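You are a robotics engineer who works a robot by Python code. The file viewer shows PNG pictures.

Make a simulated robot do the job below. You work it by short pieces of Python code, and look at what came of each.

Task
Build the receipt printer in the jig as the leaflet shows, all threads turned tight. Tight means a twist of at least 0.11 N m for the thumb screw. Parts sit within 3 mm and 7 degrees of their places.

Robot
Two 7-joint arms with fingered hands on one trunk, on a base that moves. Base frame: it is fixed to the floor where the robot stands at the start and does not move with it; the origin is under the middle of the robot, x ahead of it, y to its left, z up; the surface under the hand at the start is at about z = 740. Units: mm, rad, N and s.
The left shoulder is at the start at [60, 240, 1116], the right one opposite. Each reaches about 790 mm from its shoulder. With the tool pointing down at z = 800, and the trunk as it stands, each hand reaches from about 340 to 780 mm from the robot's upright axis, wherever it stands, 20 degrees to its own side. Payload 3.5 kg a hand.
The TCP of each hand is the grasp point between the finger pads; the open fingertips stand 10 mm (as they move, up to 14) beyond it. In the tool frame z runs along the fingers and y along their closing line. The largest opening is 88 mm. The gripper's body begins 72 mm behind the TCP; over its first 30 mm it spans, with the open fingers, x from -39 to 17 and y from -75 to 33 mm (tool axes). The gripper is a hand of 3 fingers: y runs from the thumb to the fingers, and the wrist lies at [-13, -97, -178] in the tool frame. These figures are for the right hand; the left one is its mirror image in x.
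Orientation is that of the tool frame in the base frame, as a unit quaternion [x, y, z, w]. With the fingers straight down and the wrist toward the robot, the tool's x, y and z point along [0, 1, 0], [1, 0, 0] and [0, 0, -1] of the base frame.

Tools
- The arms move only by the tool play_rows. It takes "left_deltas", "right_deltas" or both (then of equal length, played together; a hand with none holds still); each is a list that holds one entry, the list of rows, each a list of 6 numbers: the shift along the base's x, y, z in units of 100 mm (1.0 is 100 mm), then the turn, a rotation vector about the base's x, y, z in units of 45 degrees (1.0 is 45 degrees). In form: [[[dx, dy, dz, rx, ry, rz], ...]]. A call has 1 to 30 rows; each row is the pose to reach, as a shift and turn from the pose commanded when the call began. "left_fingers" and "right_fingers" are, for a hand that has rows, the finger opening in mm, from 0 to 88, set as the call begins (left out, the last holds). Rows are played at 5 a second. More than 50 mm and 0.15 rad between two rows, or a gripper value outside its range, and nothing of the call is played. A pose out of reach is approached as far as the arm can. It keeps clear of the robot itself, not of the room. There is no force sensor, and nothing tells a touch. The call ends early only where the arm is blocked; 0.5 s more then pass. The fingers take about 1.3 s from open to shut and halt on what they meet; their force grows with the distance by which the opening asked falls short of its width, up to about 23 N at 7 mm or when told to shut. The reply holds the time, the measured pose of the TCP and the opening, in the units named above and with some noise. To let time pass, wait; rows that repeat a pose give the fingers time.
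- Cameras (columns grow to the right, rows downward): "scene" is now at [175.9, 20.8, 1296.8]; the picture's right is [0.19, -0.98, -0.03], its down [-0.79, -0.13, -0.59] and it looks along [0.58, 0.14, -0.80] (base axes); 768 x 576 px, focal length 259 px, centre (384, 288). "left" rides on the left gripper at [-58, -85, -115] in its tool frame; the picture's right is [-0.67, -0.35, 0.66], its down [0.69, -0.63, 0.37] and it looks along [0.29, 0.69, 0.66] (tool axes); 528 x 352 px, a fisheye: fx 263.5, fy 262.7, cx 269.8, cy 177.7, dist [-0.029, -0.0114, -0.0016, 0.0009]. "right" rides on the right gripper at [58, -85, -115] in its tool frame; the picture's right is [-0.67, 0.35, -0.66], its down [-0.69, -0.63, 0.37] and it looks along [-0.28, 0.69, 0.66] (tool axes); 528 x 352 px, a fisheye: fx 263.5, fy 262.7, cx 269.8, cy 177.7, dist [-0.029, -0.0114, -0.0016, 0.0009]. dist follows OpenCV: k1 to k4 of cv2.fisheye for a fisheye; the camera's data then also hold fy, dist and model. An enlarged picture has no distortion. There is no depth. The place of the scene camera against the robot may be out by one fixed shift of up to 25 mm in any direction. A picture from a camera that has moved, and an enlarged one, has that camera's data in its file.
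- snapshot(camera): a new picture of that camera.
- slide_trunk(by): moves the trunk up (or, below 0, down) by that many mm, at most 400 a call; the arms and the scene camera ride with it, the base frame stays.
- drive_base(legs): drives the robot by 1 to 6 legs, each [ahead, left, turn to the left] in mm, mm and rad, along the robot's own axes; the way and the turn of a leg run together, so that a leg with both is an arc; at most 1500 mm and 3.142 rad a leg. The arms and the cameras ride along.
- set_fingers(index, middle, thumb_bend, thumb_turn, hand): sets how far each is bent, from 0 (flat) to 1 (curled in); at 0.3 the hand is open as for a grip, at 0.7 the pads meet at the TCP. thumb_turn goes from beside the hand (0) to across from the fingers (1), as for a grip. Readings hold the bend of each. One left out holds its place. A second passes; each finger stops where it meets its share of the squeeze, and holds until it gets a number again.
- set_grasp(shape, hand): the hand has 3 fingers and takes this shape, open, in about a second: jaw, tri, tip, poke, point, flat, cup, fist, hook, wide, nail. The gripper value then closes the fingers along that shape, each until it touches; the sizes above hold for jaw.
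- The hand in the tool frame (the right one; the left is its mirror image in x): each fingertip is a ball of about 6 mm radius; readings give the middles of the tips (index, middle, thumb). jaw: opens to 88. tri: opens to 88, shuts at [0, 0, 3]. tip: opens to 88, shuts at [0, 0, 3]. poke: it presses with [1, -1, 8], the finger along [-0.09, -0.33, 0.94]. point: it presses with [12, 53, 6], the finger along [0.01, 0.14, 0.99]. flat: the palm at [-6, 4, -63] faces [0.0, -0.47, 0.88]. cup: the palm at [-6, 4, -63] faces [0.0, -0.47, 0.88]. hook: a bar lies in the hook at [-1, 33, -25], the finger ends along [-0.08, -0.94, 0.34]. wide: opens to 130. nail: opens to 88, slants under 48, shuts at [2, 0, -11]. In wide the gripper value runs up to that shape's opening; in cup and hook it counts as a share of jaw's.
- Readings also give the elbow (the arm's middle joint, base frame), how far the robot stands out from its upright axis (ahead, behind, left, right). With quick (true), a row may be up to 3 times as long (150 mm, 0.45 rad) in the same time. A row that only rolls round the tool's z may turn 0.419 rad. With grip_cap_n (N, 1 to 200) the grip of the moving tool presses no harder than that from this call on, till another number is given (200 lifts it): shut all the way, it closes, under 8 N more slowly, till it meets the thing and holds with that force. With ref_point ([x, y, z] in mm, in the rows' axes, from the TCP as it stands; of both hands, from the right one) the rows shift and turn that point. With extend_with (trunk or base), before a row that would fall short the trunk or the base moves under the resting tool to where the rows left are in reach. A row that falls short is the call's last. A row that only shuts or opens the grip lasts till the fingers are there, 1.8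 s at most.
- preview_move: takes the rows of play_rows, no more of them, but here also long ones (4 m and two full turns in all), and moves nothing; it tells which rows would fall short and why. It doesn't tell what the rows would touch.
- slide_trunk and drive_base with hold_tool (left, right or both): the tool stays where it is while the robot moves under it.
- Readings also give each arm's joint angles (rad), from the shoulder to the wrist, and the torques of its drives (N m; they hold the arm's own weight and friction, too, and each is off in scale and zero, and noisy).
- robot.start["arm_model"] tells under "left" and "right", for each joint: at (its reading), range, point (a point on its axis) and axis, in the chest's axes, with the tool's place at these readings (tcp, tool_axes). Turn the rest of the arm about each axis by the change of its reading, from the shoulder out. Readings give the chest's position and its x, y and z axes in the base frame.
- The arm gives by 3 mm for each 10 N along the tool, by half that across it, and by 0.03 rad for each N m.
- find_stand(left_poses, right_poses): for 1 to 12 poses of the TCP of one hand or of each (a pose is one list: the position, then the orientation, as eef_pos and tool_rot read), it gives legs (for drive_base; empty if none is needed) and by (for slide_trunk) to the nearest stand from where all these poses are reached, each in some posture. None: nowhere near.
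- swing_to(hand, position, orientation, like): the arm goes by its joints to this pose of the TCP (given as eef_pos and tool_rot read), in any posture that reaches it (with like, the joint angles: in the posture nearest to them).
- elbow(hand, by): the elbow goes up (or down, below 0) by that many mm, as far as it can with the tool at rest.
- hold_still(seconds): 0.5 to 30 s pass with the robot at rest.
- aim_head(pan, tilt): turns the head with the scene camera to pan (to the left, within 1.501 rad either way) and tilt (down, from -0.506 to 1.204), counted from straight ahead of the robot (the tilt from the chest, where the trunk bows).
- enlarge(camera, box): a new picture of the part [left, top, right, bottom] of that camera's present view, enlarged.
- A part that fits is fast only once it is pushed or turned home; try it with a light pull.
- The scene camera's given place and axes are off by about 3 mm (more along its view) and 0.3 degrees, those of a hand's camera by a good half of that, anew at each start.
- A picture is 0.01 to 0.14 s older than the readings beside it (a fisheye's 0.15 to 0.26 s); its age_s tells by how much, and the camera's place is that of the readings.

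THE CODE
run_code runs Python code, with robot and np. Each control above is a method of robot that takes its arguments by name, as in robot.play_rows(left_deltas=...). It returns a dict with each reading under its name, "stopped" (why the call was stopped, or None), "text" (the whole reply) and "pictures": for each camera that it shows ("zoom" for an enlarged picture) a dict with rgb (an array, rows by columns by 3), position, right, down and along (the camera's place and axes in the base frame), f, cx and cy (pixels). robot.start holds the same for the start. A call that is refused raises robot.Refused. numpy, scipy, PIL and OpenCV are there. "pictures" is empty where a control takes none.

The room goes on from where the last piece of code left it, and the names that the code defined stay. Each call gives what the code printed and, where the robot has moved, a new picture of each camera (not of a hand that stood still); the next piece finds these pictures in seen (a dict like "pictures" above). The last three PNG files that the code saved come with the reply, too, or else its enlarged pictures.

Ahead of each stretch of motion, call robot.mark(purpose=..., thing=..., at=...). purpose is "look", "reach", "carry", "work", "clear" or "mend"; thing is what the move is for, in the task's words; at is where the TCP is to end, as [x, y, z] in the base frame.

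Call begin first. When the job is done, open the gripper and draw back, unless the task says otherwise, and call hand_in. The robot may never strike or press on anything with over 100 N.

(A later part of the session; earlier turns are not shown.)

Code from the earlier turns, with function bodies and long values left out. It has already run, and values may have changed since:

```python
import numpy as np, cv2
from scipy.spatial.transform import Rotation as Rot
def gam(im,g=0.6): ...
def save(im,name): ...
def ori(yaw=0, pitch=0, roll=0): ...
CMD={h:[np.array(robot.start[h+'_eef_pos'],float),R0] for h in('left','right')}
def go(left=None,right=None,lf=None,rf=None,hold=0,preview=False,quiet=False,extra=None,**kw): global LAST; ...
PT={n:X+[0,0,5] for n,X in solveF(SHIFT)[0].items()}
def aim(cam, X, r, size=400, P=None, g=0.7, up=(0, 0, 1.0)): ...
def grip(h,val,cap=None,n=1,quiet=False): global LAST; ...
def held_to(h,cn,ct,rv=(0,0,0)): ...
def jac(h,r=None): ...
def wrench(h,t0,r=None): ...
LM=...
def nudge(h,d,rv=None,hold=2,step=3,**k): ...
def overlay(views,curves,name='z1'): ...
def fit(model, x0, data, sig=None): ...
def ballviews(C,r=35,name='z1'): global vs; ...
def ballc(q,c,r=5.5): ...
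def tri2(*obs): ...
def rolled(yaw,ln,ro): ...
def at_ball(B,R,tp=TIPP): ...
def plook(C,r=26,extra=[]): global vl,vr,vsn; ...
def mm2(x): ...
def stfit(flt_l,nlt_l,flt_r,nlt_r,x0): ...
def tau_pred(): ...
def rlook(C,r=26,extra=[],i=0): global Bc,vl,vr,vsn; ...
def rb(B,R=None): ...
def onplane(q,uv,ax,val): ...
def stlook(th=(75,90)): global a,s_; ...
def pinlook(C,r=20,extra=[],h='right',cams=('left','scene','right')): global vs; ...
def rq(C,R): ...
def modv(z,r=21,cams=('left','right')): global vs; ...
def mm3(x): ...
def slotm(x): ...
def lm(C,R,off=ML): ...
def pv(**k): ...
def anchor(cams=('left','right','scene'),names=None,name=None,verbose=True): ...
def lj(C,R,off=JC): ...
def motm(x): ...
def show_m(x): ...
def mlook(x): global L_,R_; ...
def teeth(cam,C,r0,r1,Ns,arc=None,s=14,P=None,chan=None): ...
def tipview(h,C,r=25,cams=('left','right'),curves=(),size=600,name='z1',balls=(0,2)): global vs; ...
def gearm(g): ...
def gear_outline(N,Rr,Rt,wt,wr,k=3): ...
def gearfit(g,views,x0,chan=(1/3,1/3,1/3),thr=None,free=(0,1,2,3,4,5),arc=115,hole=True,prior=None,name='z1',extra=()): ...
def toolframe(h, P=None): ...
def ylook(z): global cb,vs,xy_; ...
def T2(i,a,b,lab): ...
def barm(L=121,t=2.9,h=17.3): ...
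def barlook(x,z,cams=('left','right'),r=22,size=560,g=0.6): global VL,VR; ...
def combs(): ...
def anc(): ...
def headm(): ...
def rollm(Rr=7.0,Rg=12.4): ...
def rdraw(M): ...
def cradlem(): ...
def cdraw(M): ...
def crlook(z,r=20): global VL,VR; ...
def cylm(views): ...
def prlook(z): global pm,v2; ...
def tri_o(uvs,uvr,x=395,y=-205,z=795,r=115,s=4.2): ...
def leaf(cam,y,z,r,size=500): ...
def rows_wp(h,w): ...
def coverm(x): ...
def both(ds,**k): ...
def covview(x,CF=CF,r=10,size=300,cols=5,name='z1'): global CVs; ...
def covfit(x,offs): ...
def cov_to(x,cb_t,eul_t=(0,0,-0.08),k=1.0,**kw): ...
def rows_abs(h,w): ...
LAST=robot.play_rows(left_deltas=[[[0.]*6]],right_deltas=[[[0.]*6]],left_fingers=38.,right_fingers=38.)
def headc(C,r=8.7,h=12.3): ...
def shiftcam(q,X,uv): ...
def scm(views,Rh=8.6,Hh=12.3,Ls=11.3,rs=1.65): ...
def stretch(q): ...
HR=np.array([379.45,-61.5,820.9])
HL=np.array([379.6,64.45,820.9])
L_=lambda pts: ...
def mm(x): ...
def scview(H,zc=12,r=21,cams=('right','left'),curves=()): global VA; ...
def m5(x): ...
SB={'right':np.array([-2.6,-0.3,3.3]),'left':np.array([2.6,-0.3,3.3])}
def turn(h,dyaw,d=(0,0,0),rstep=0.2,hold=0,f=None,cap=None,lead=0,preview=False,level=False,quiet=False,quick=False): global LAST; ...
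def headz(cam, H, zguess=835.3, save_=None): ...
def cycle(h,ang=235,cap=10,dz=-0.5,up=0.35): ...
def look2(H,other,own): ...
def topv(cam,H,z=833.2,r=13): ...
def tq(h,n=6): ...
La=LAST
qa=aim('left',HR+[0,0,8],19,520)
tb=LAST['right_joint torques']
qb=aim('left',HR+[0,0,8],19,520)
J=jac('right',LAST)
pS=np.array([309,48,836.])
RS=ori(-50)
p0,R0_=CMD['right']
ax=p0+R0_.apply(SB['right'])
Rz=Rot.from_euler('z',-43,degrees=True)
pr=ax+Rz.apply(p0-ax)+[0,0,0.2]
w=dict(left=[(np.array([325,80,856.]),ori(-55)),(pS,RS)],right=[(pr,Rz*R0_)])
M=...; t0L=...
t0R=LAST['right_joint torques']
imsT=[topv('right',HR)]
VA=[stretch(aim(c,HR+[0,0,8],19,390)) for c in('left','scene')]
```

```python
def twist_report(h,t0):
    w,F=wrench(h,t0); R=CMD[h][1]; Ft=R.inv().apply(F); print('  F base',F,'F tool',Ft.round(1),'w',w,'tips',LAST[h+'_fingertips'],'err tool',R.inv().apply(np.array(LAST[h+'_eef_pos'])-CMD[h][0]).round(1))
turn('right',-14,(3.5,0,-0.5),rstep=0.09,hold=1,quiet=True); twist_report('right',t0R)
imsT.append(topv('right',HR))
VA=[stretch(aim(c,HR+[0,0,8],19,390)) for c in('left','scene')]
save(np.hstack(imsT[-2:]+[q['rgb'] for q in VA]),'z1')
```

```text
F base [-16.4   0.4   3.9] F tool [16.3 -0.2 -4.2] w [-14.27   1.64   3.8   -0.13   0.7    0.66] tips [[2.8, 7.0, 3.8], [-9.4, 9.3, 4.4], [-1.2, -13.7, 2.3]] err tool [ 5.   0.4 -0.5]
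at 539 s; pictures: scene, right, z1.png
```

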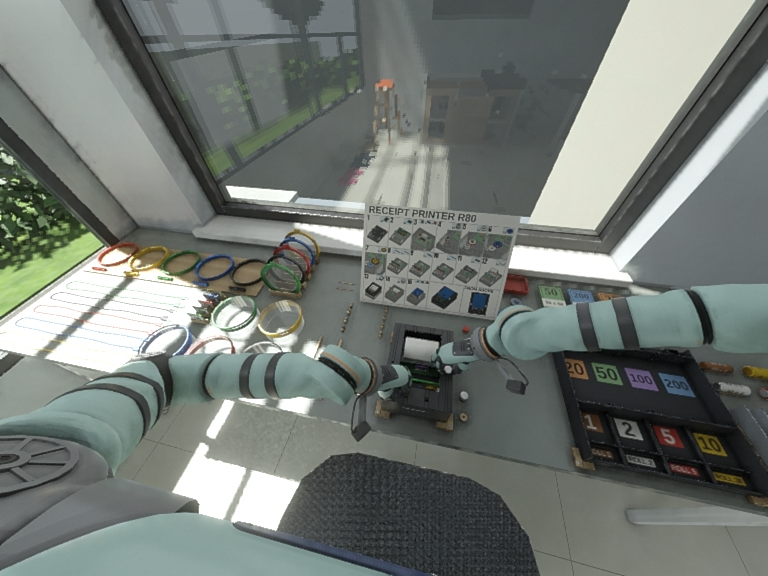

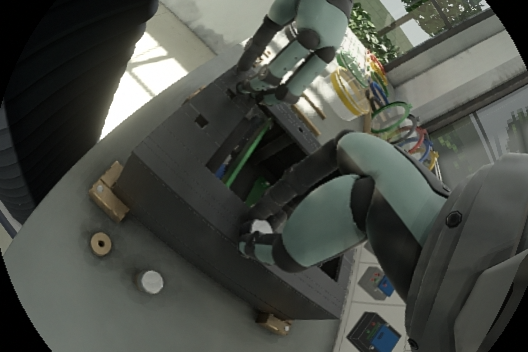

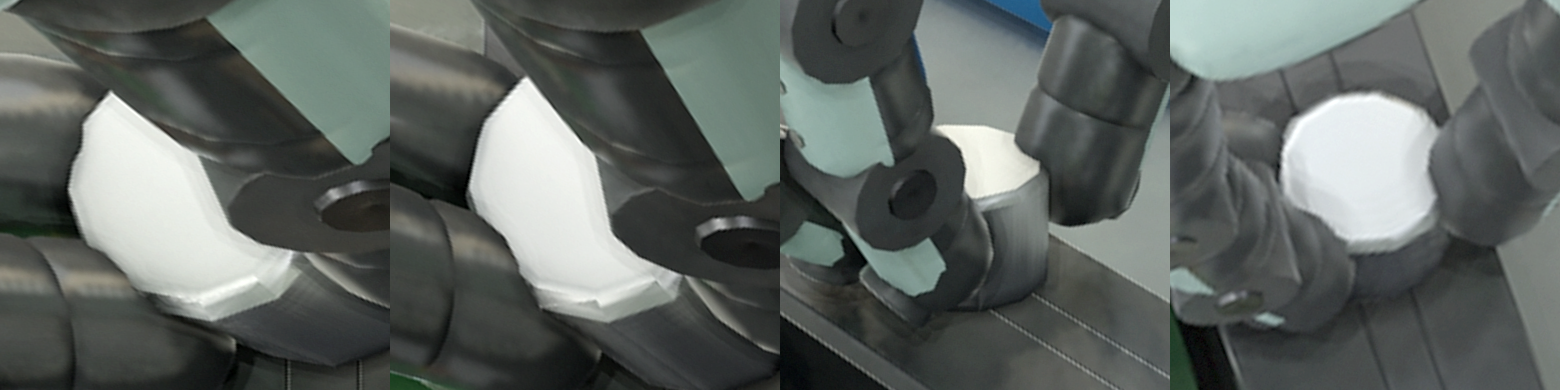

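```python
turn('right',-10,(0,0,0),rstep=0.09,hold=1,quiet=True); twist_report('right',t0R)
imsT.append(topv('right',HR))
VA=[stretch(aim(c,HR+[0,0,8],19,390)) for c in('left','scene')]
save(np.hstack(imsT[-2:]+[q['rgb'] for q in VA]),'z1')
```

```text
F base [-13.7   0.    2.9] F tool [13.3 -2.9 -3.2] w [-7.56  1.15  2.61 -0.32  1.96  1.5 ] tips [[4.6, 5.6, 2.9], [-9.8, 9.2, 2.9], [-2.3, -13.3, 2.2]] err tool [ 4.4 -0.3 -0.8]
at 540 s; pictures: scene, right, left, z1.png
```

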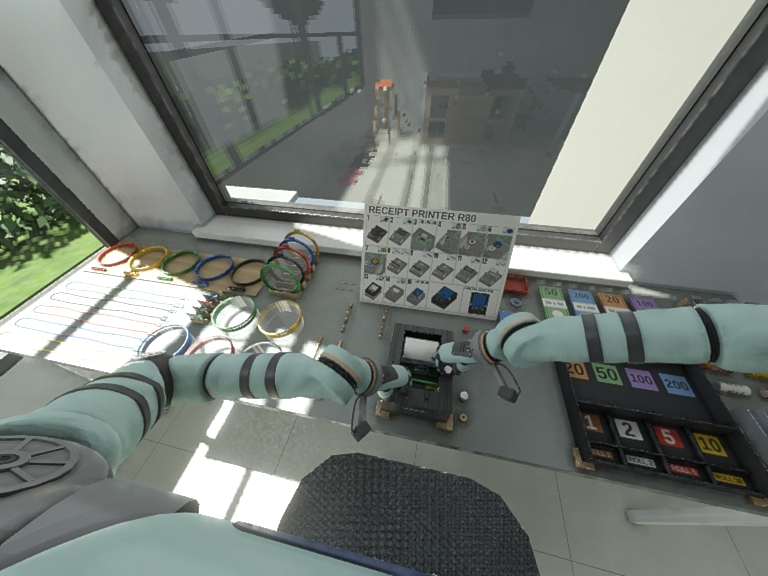

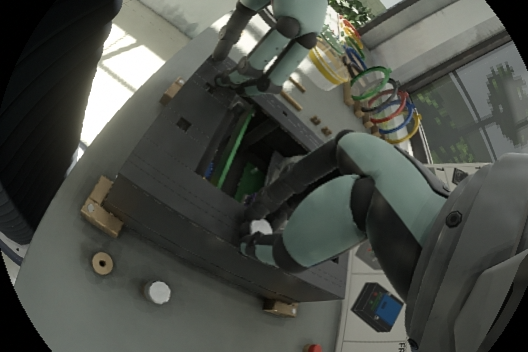

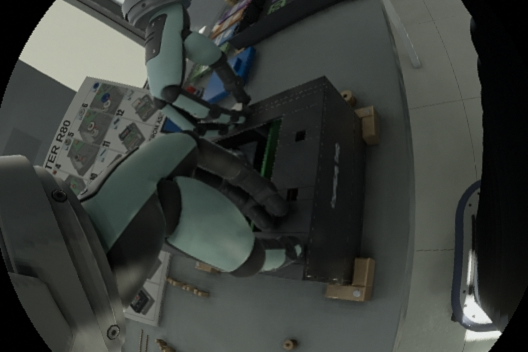

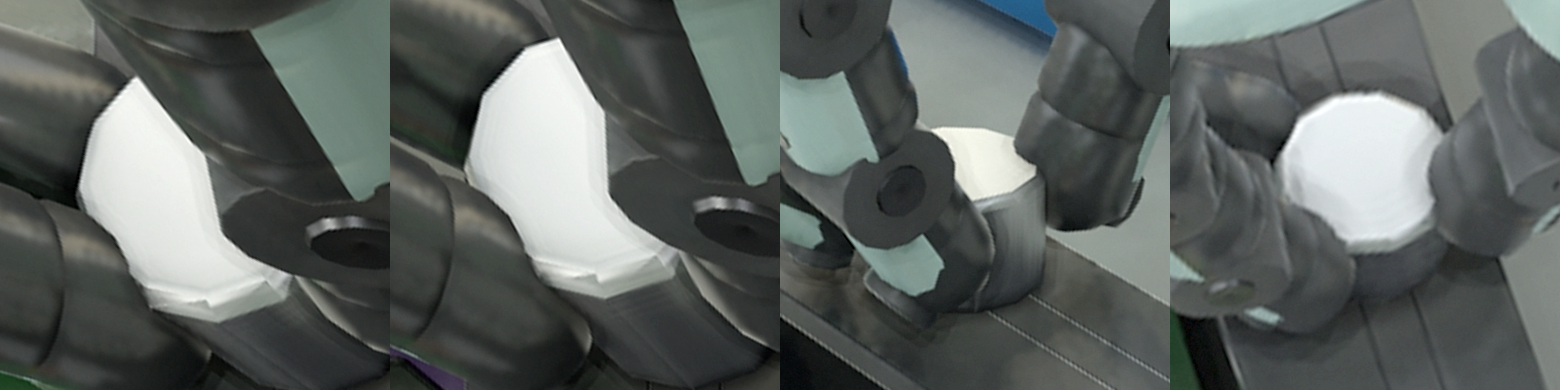

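```python
robot.mark(purpose='clear',thing='thumb screw',at=[365,-238,855])
pr=CMD['right'][0].copy(); pl_=CMD['left'][0].copy()
go(right=[(pr+[-3.5,0,0.5],None)],left=[(pl_+[0,0,2],None)],n=1,hold=1,rf=32,lf=30,quiet=True,extra=dict(grip_cap_n=6))
A=np.array([356.6,-111.25,760.6]); pA,RA=at_ball(A,ori(8),SB['left']); print(pA)
w=dict(right=[(pr+[-3.5,0,30],None),(np.array([368,-200,866.]),ori(70)),(np.array([365,-238,855.]),ori(66))],left=[(pl_+[0,0,30],None),(np.array([340,-70,866.]),ori(-10)),(pA+[0,-3,90],RA),(pA+[0,0,21],RA)])
if pv(**w,step=35,blend=15):
    robot.mark(purpose='reach',thing='thumb screw',at=pA.tolist())
    go(**w,step=35,blend=15,hold=2)
    print(LAST['left_joint angles'])
    anchor(names=['nailBR','nailFL','nailFR','nailBL','screwA'])
    tipview('left',[356.6,-111.2,770],32,('left','right'),headc(PT['screwA']),600,'z1',(0,1,2))
    save(np.hstack([stretch(aim(c,HR+[0,0,6],19,520))['rgb'] for c in('right','left')]),'z2')
```

```text
[ 357.25893048 -113.78294505  763.9       ]
every row is in reach
left t 544.7 pos [ 355.6 -114.   784.8] err [-1.7 -0.2 -0.1] rot err [ 0.08  0.09 -0.13] open 27.7 tips [[-4.5, 20.7, 3.8], [8.9, 21.0, 4.1], [0.0, -20.9, 3.3]]
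right t 544.7 pos [ 365.2 -237.1  855.2] err [0.2 0.9 0.2] rot err [ 0.02  0.11 -0.13] open 33.8 tips [[4.8, 22.1, 3.2], [-10.2, 22.6, 3.6], [-0.4, -22.9, 1.7]]
[0.777, -0.052, -1.293, 1.459, 0.684, -2.061, 2.309]
left anchors ['nailBR', 'screwA'] corr [-0.22 -0.75 -0.95] [2.4 0.4 1.2] res [0.09 0.28]
right anchors ['nailFR', 'screwA'] corr [-1.35  0.07 -0.16] [ 0.1 -0.8 -1.3] res [0.09 0.29]
scene anchors []
true tcp [ 355.9 -114.9  785.9] tips [[377.0, -116.5, 782.1], [375.5, -103.2, 781.8], [335.2, -117.7, 782.6]]
at 545 s; pictures: scene, right, left, z1.png, z2.png
```

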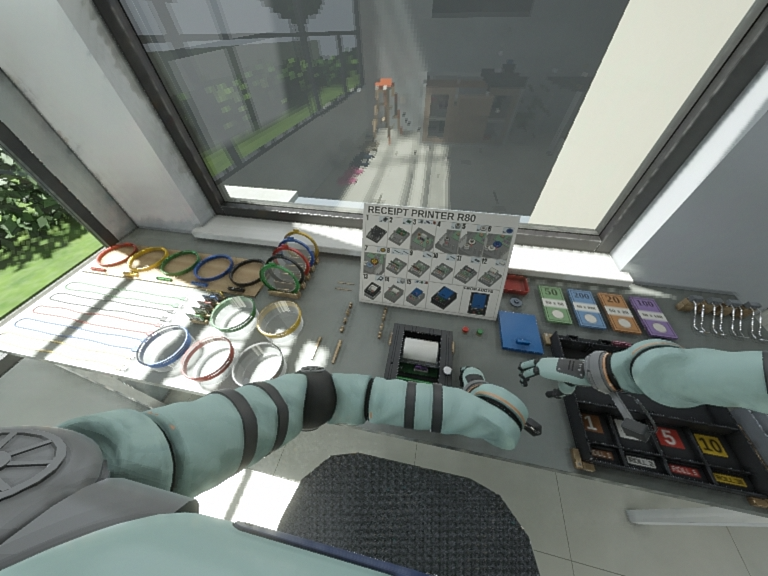

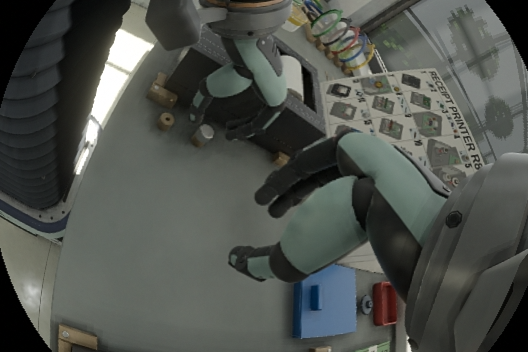

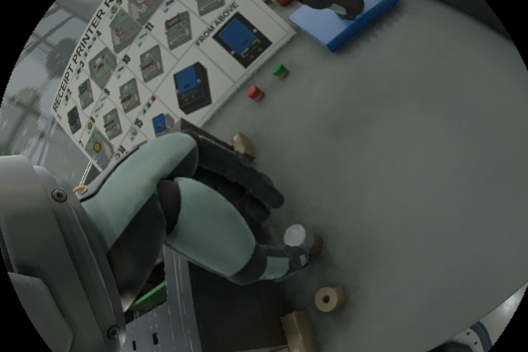

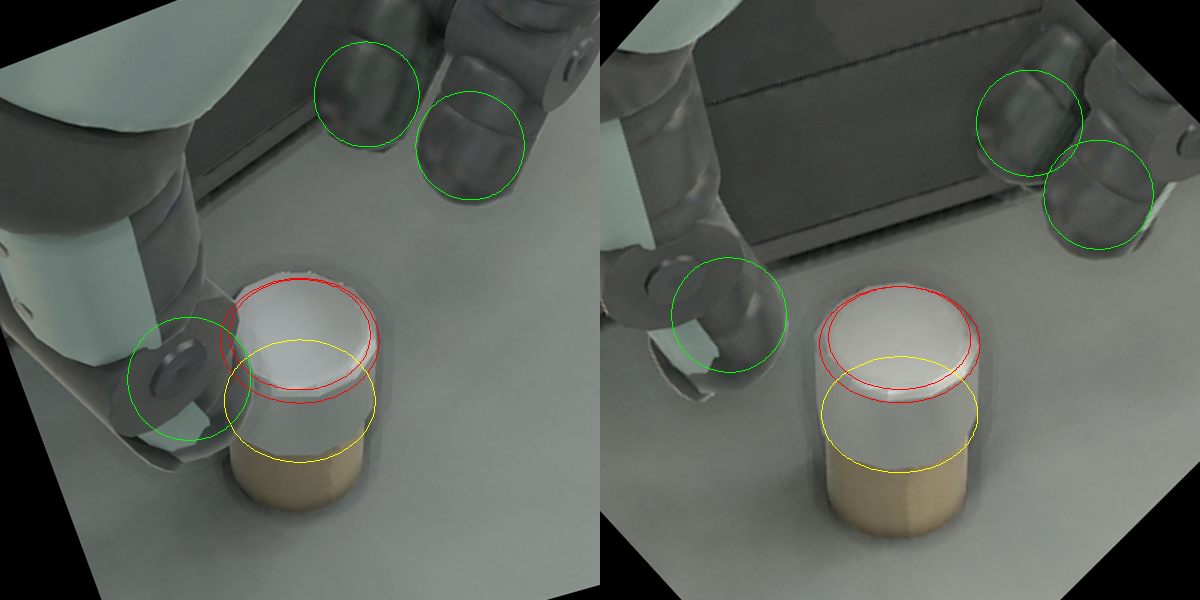

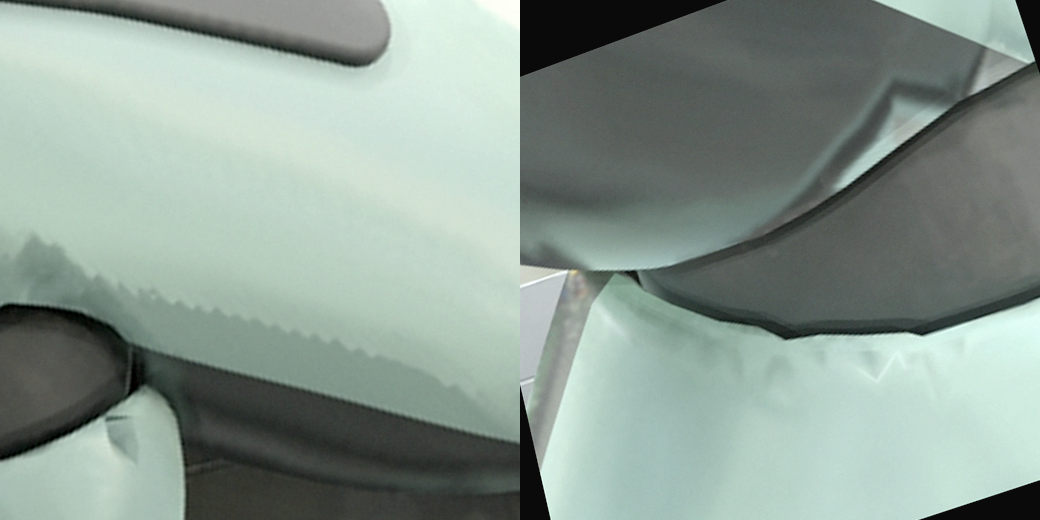

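```python
go(left=[(CMD['left'][0]+[0.7,0.7,-10],None),(CMD['left'][0]+[0.7,0.7,-21],None)],step=10,blend=3,hold=2)
anchor(cams=('left','right'),names=['nailBR','nailFL','nailFR','nailBL','screwA'])
tipview('left',[356.6,-111.2,761],28,('left','right'),headc(PT['screwA']),600,'z1',(0,1,2))
```

```text
left t 546.3 pos [ 356.3 -114.4  764.3] err [-1.7 -1.3  0.4] rot err [ 0.08  0.09 -0.13] open 27.7 tips [[-4.5, 20.7, 3.8], [8.9, 21.0, 4.1], [0.0, -20.9, 3.3]]
left anchors ['screwA'] corr [-0.03 -0.21  0.04] [ 0.1 -0.   0. ] res [0.01]
right anchors ['nailFR', 'screwA'] corr [-1.25 -0.09 -0.51] [ 0.1 -1.2  0.3] res [0.04 0.13]
true tcp [ 356.5 -114.5  764.4] tips [[377.6, -116.1, 760.5], [376.1, -102.8, 760.3], [335.8, -117.4, 761.1]]
at 546 s; pictures: scene, left, z1.png
```

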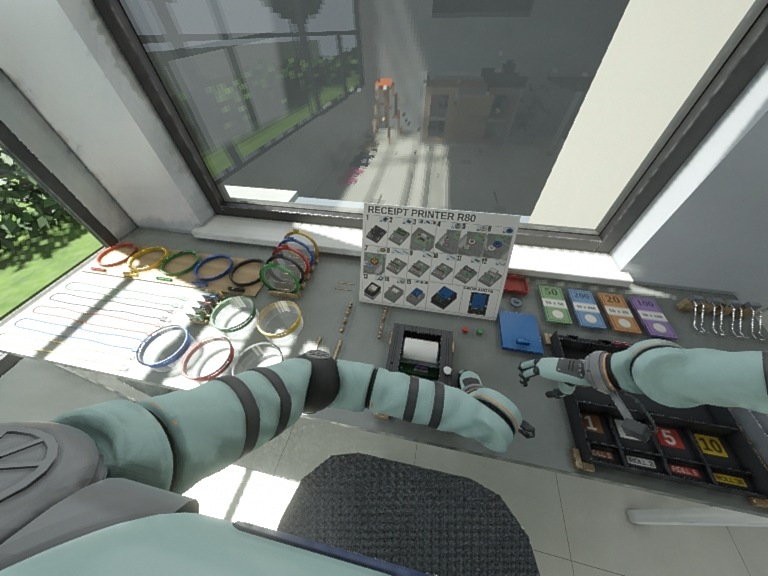

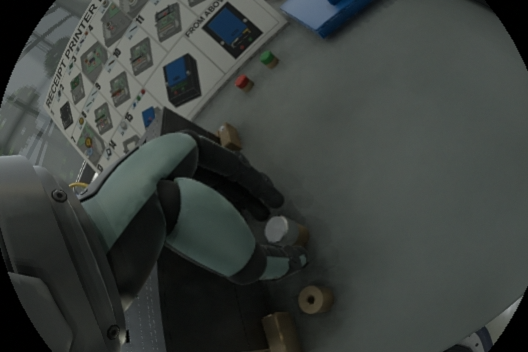

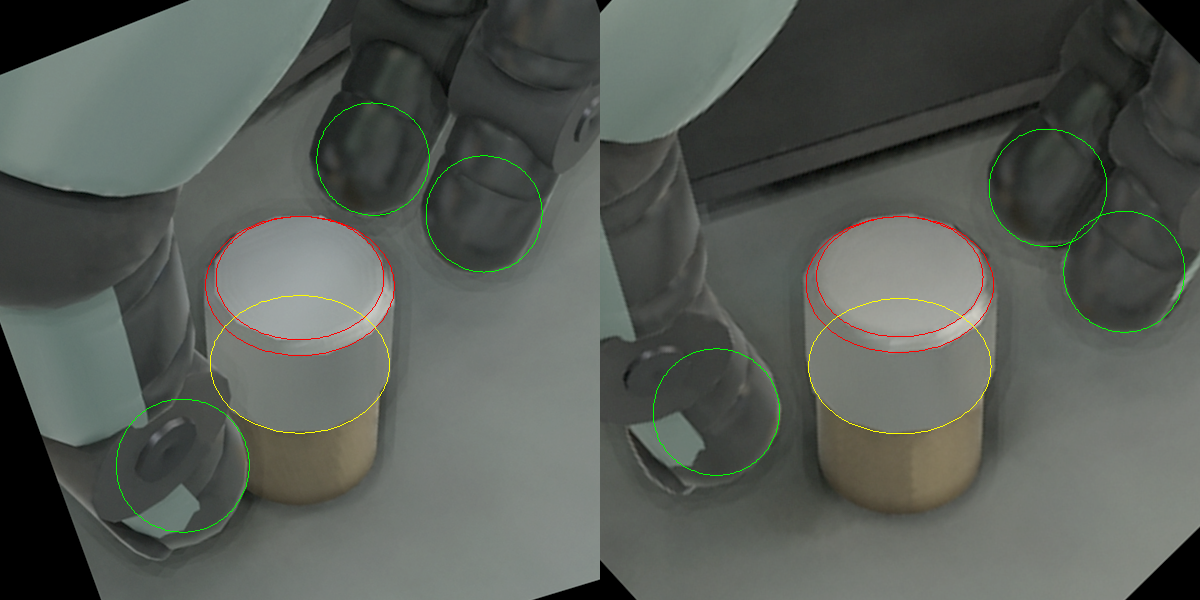

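```python
go(left=[(CMD['left'][0]+[0.3,0.3,0],None)],lf=0,n=1,hold=2,extra=dict(grip_cap_n=6))
LM.pop('screwA',None)
if 6<LAST['left_opening']<18:
    robot.mark(purpose='carry',thing='thumb screw',at=[381,62,836])
    p=CMD['left'][0].copy()
    pH,RH=at_ball([379.6,64.45,847],ori(25),SB['left'])
    go(left=[(p+[0,0,18],None)],step=8,ease=False,quiet=True)
    w=[(np.array([p[0],p[1]-1,866]),ori(5)),(np.array([362,0,868.]),ori(18)),(pH+[0,0,12],RH),(pH,RH)]
    if pv(left=w,step=30,blend=12):
        go(left=w,step=30,blend=12,hold=2); print(LAST['left_joint angles'])
        anchor(cams=('left','right'),names=['nailBR','nailFL','nailFR','nailBL'])
        VA=[stretch(aim(c,HL+[0,0,15],23,780)) for c in('left','right')]
        save(np.hstack([q['rgb'] for q in VA]),'z1')
```

```text
left t 547.9 pos [ 357.7 -113.6  763.5] err [-0.6 -0.8 -0.4] rot err [ 0.08  0.09 -0.13] open 10.8 tips [[-5.3, 11.3, 3.6], [9.6, 11.4, 3.8], [0.3, -12.2, 1.8]]
every row is in reach
left t 551.6 pos [379.5  63.3 850. ] err [-1.5  1.1 -0.3] rot err [ 0.09  0.35 -0.09] open 10.8 tips [[-5.0, 9.7, 3.7], [9.6, 10.9, 2.9], [-0.5, -13.6, 3.4]]
[0.52, 0.295, -0.935, 2.021, 0.904, -2.567, 2.461]
left anchors []
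right anchors ['nailFL', 'nailFR'] corr [-1.18 -0.13 -0.26] [-0.8 -0.6  0.4] res [0.05 0.07]
at 552 s; pictures: scene, left, z1.png
```

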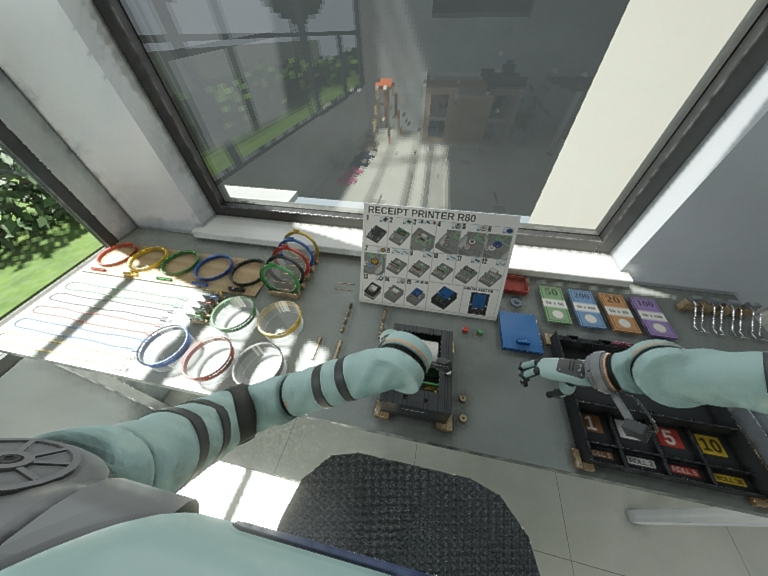

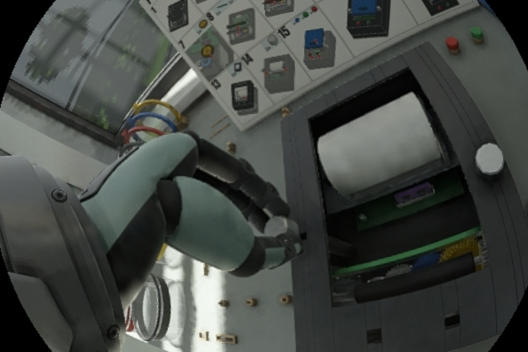

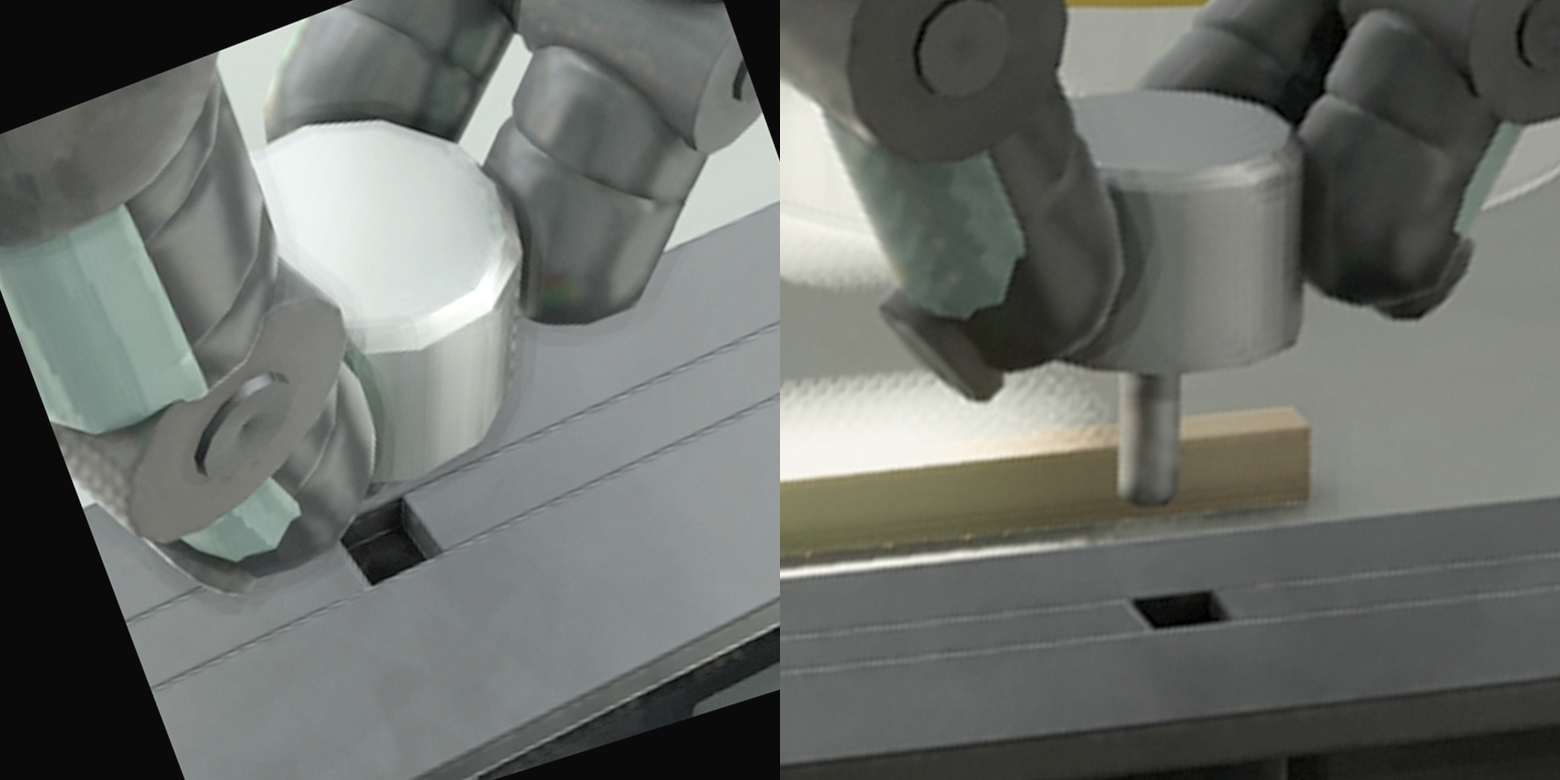

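```python
shiftcam(VA[0],HL,(387,540.5)); shiftcam(VA[1],HL,(401,610))
data=[(VA[0],'top',[(381,125),(447,146),(490,190),(498,248),(470,295),(412,318),(350,318)]),(VA[0],'cham',[(521,255),(497,312),(425,349),(360,351)]),(VA[0],'bot',[(484,440),(420,478),(378,483)]),
(VA[1],'top',L_([(1150,90),(1230,97),(1288,130),(1245,163),(1180,171),(1120,168)])),(VA[1],'h1r',L_([(1304,170),(1299,325)])),(VA[1],'bot',L_([(1260,360),(1200,371),(1130,371)])),
(VA[1],'axis',L_([(1150,380),(1147,485)])),(VA[1],'tip',L_([(1147,497)]))]
xs=fit(m5,[378,65,850,0,0],data,np.array([5,5,5,5,5.]))
Ms=m5(xs); print('tip',Ms['tip'].round(2),'axis',Ms['a'].round(3))
overlay(VA,[(Ms[k],(255,0,0)) for k in('top','cham','bot','axis','tipc')]+[(M['sLq']+(HL-M['sL']),(0,255,255))],'z1')
```

```text
cam shift [-0.16 -0.01]
cam shift [ 0.69 -0.91]
fit [378.03  64.3  851.34   0.01   1.53] res px [-0. -1. -3. -2.  2. -3. -8. -0.  6.  2. -4.  2.  1. -2. -1.  1.  0.  3.  3.  2.  1.  1. -1. -2. -3. -1. -0. -1.  3.  0. -0.  1.  0.  1.]
tip [377.41  64.3  828.25] axis [ 0.027 -0.     1.   ]
at 552 s; pictures: z1.png
```

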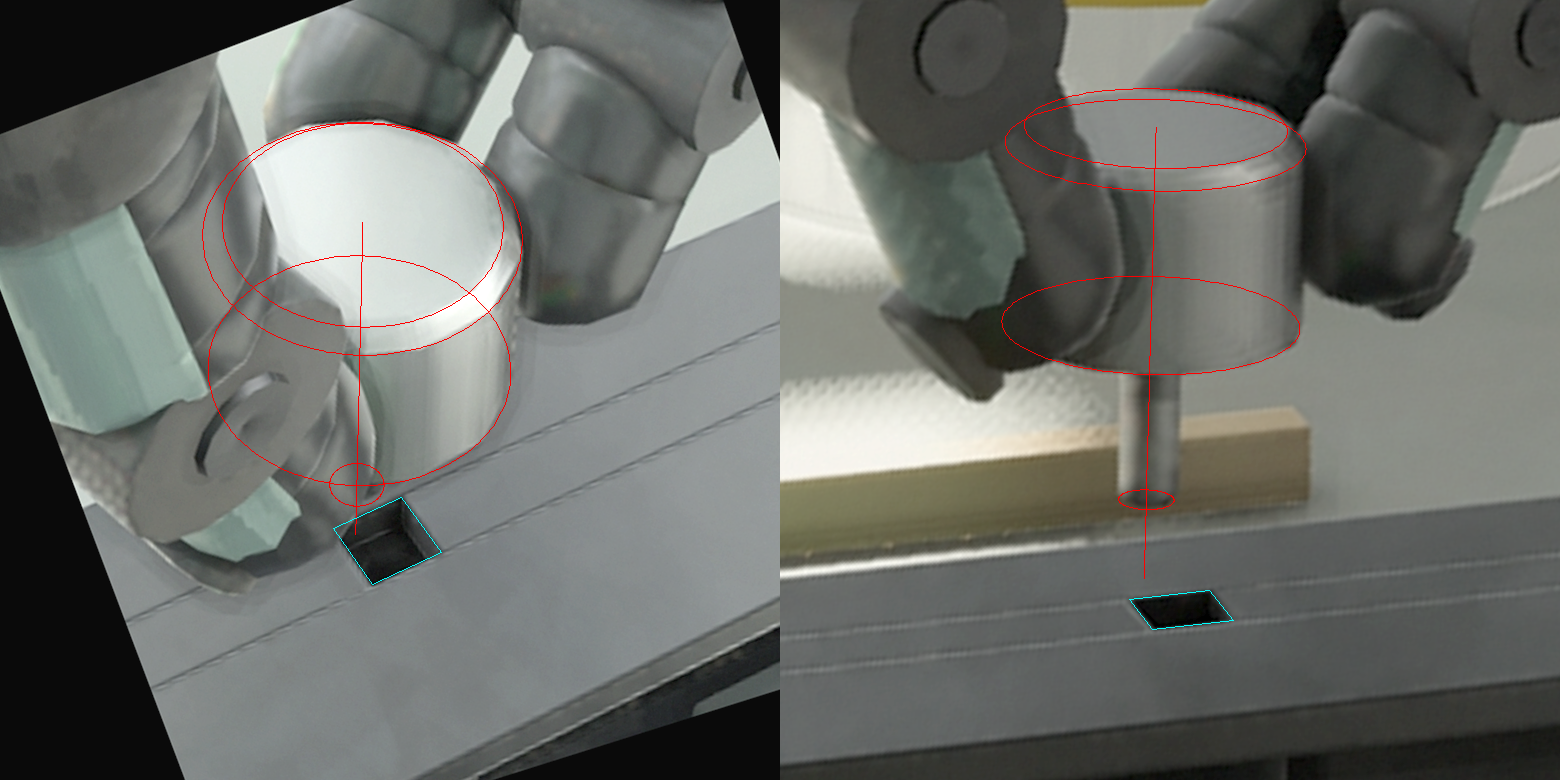

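```python
p,R=held_to('left',Ms['tip'],[379.0,64.4,823.3],(0,-1.1,0))
go(left=[(p,R)],n=2,ease=False,hold=2)
t0L=LAST['left_joint torques']
scview(HL,cams=('left','right'),r=23)
```

```text
left t 552.4 pos [381.   61.7 845.6] err [-1.1 -0.6  0.2] rot err [ 0.15  0.05 -0.09] open 10.7 tips [[-5.0, 9.7, 3.7], [9.6, 10.9, 2.9], [-0.5, -13.6, 3.4]]
at 552 s; pictures: scene, left, z1.png
```

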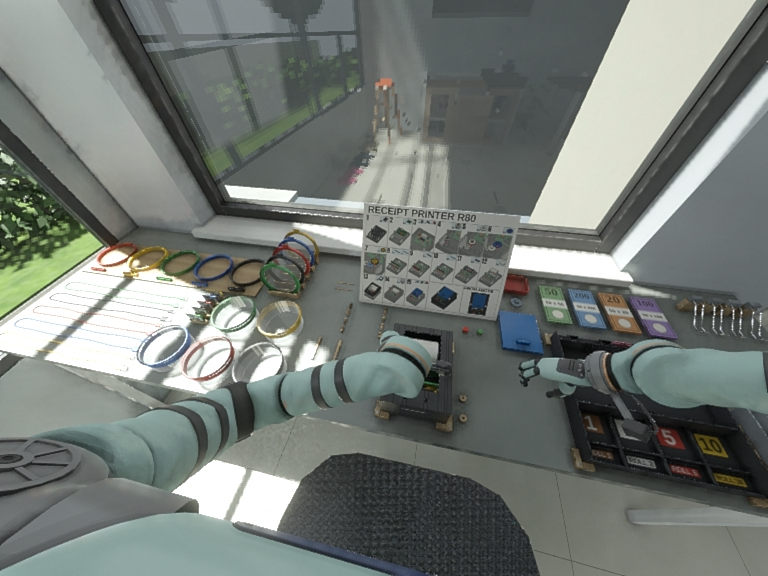

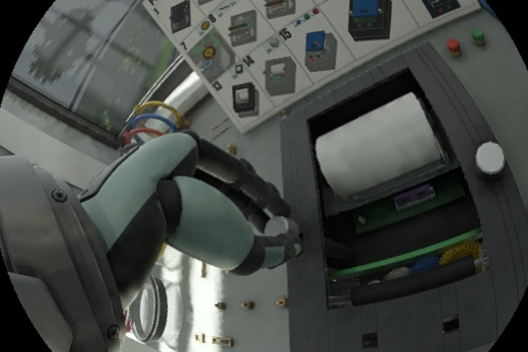

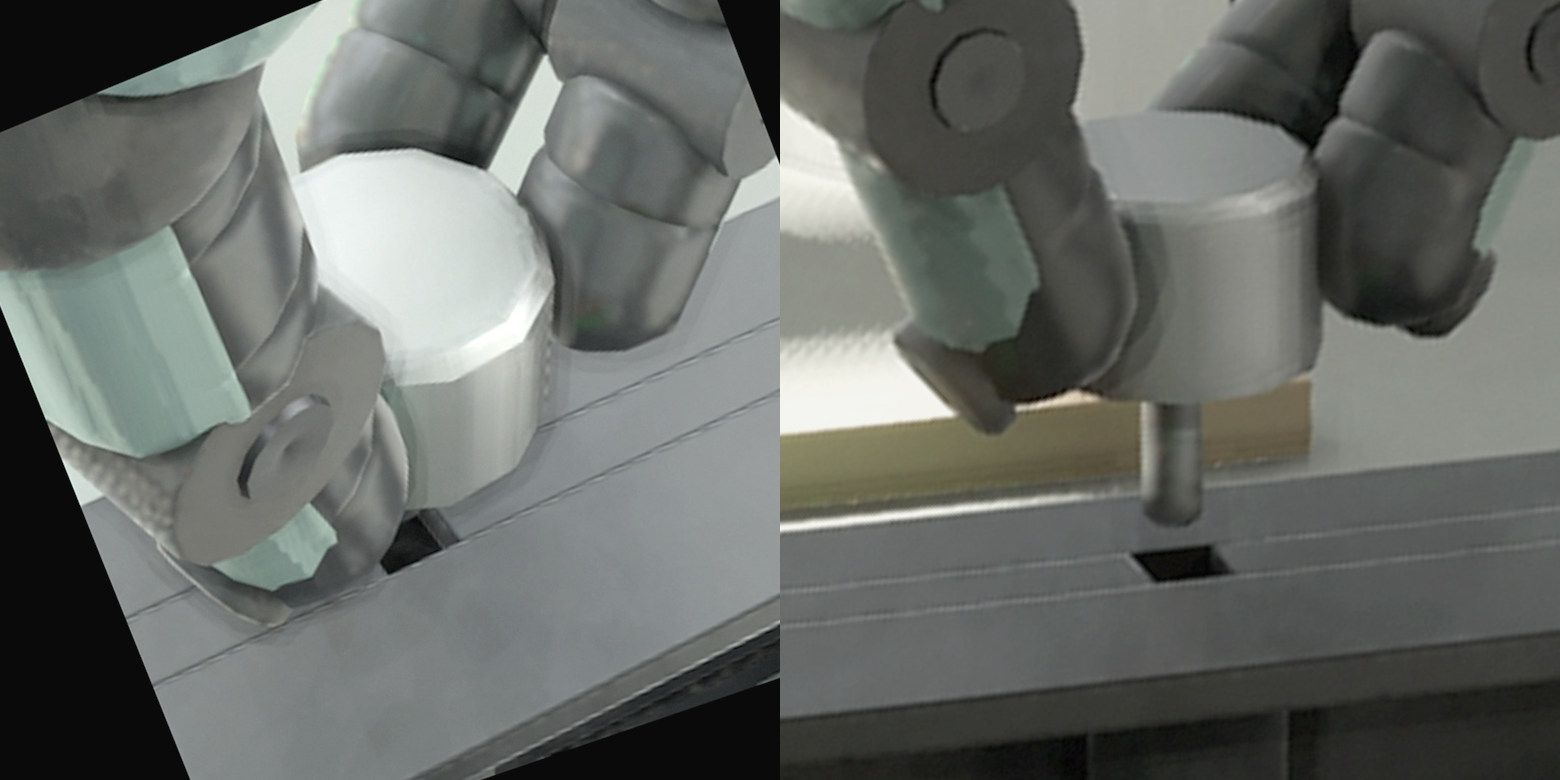

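```python
shiftcam(VA[0],HL,(404,529.5)); shiftcam(VA[1],HL,(402,563))
data=[(VA[0],'top',[(412,153),(478,174),(521,217),(530,277),(502,324),(445,347),(385,348)]),(VA[0],'cham',[(554,282),(529,341),(457,379),(392,382)]),(VA[0],'bot',[(518,466),(455,505),(412,511)]),
(VA[1],'top',L_([(1170,111),(1245,118),(1305,155),(1262,192),(1195,202),(1135,198)])),(VA[1],'h1r',L_([(1319,200),(1321,345)])),(VA[1],'bot',L_([(1280,388),(1220,400),(1150,401)])),
(VA[1],'axis',L_([(1171,410),(1172,505)])),(VA[1],'tip',L_([(1172,517)]))]
xs=fit(m5,[379,65,846,0,0],data,np.array([5,5,5,5,5.]))
Ms=m5(xs); print('tip',Ms['tip'].round(2),'axis',Ms['a'].round(3))
```

```text
cam shift [0.9  0.89]
cam shift [ 0.74 -0.89]
fit [378.85  64.04 846.76   0.98  -0.21] res px [-0. -2. -5. -4.  0. -5. -9. -1.  5.  2. -3.  1.  2.  0.  0.  1.  2.  4.  3.  0.  3. -1.  1. -1. -2.  1. -1. -1.  4. -0. -0.  0.  0. -0.]
tip [378.94  64.44 823.66] axis [-0.004 -0.017  1.   ]
at 552 s; pictures: none, as the robot has not moved
```

```python
go(left=[(CMD['left'][0]+[0.55,0,-1.5],None),(CMD['left'][0]+[0.55,0,-7.5],None)],step=2.5,blend=0,ease=False,hold=2)
print(wrench('left',t0L)[1])
scview(HL,cams=('left','right'),r=23)
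```

```text
left t 553.7 pos [381.2  61.1 836.6] err [-1.5 -1.2 -1.3] rot err [ 0.15  0.05 -0.09] open 10.7 tips [[-5.0, 9.7, 3.7], [9.6, 10.9, 2.9], [-0.5, -13.6, 3.4]]
[ 0.9 -0.6 -0.7]
at 554 s; pictures: scene, left, z1.png
```

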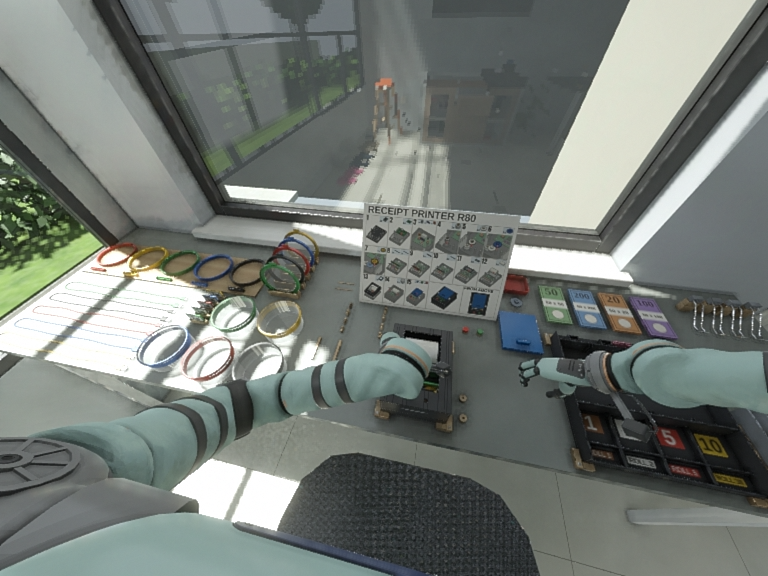

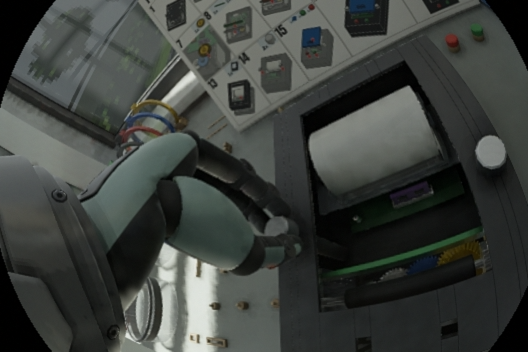

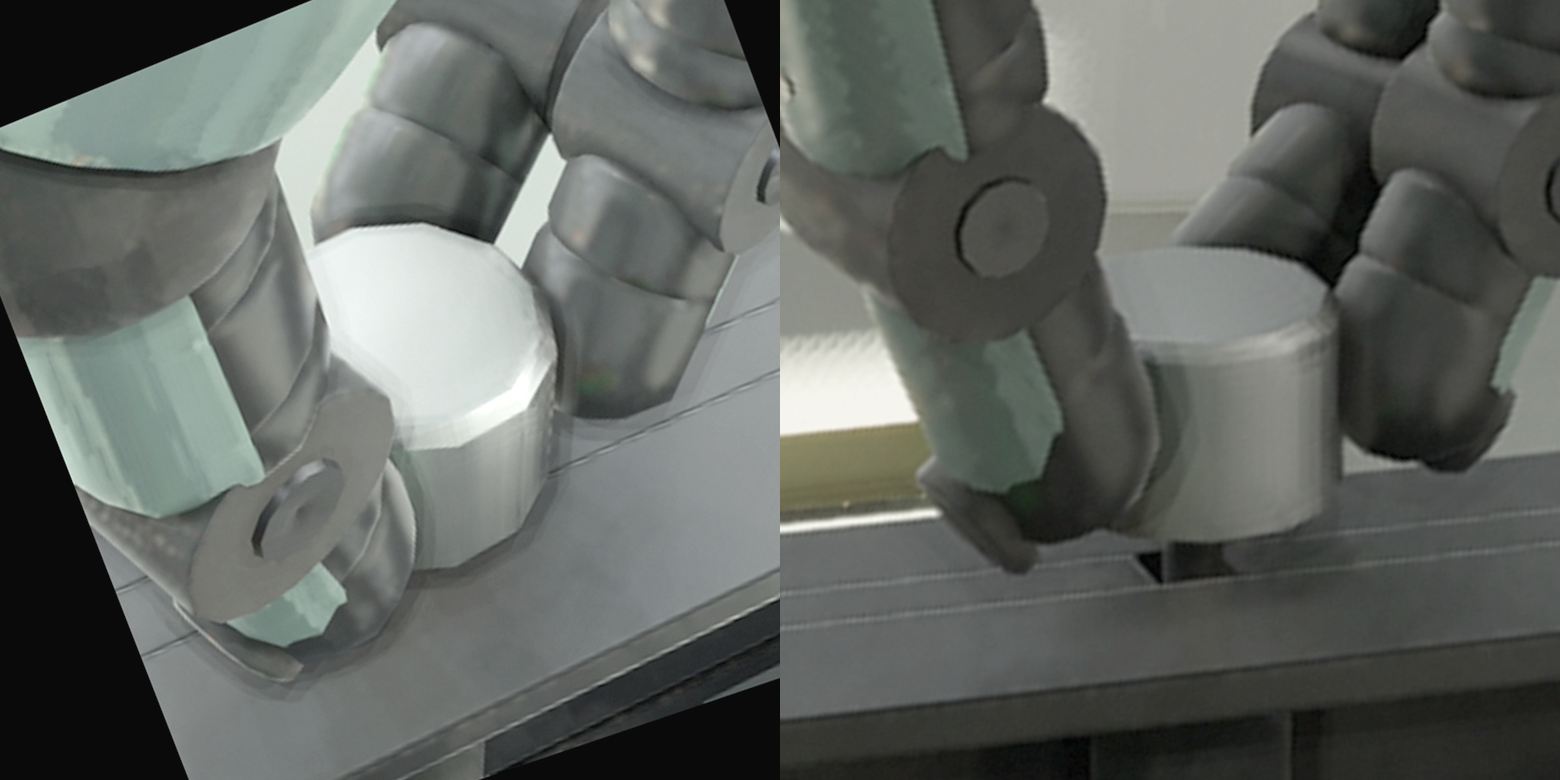

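```python
nudge('left',[-0.3,0.2,-3.0],step=1.5,hold=1)
print(wrench('left',t0L)[1]); print('axis cmd',(CMD['left'][0]+CMD['left'][1].apply(SB['left'])).round(2))
q0=aim('right',HL+[0,0,8],30,900,g=1.0)
turn('left',-230,(0,0,-0.5),rstep=0.24,preview=True)
save(gam(q0['rgb'],.7),'z1')
```

```text
left t 554.6 pos [382.2  63.3 835.4] err [-0.2  0.8  0.5] rot err [ 0.15  0.05 -0.09] open 10.6 tips [[-5.0, 9.7, 3.7], [9.6, 10.9, 2.9], [-0.5, -13.6, 3.4]]
   torques [7.09, -0.36, 3.75, 4.28, -0.49, -0.7, -0.03]
[ 1.7 -2.5 -1.8]
axis cmd [381.08  64.75 831.56]
every row is in reach
left fingertips at the last pose, as now bent (base frame): [[374.0, 76.0, 830.0], [367.0, 63.0, 831.0], [394.0, 61.0, 831.0]]
at 555 s; pictures: scene, z1.png
```

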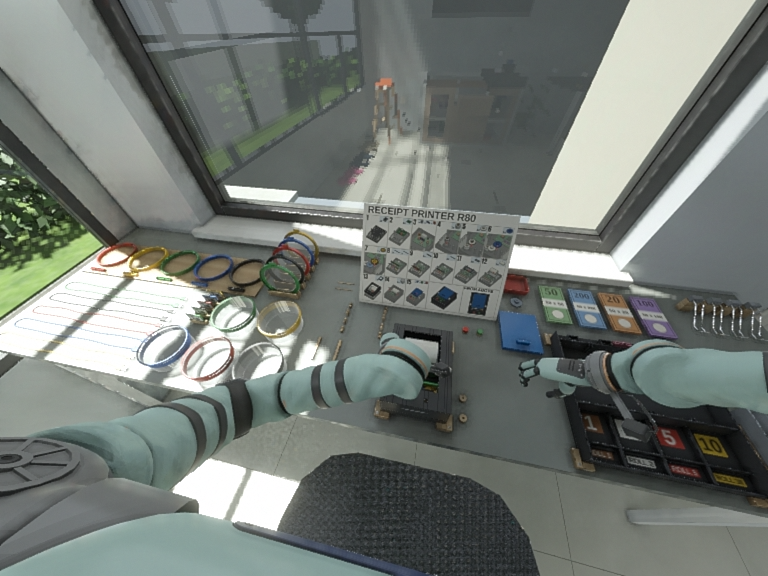

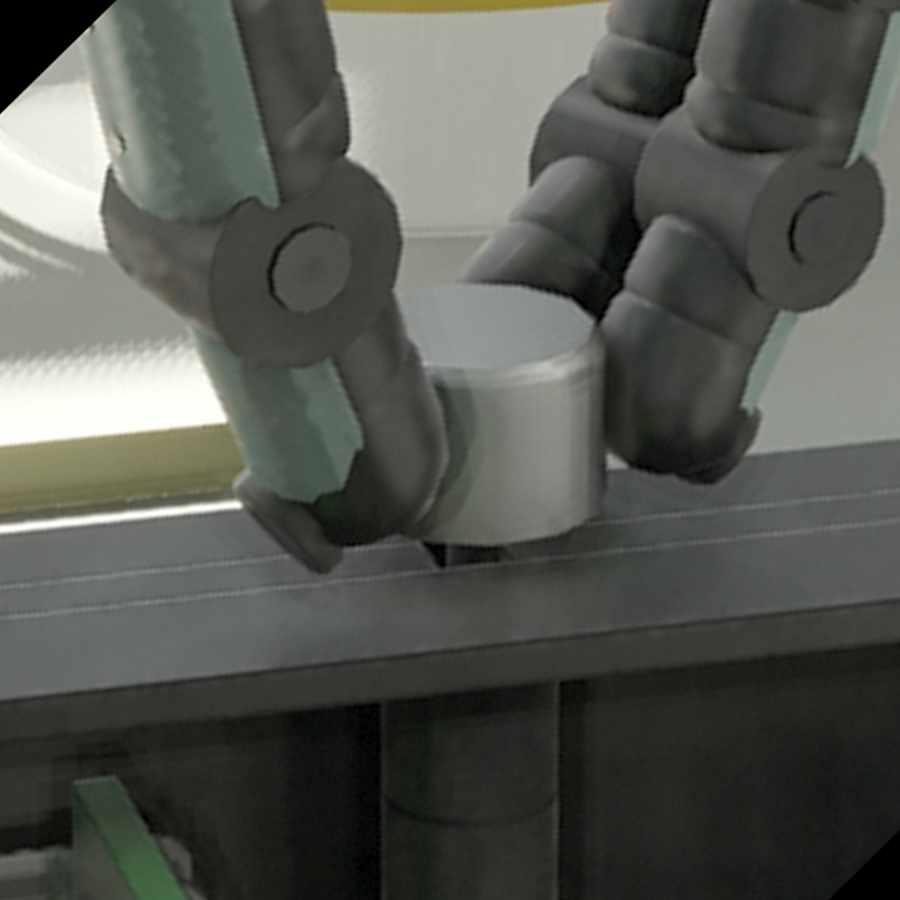

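```python
nudge('left',[-0.3,0,-2.0],step=1.0,hold=1)
print(wrench('left',t0L)[1])
q1=aim('right',HL+[0,0,8],30,900,g=1.0)
save(np.hstack([gam(q['rgb'],.7)[150:750,100:850] for q in(q0,q1)]),'z1')
```

```text
left t 555.9 pos [382.1  61.  834.7] err [ 0.  -1.5  1.8] rot err [ 0.18 -0.1  -0.09] open 12.0 tips [[-4.9, 10.2, 2.3], [8.1, 11.3, 2.3], [-0.3, -13.2, 1.8]]
   torques [6.45, 0.05, 2.82, 3.5, -0.13, -0.35, 0.07]
[ 1.  -1.5  2.2]
at 556 s; pictures: scene, z1.png
```

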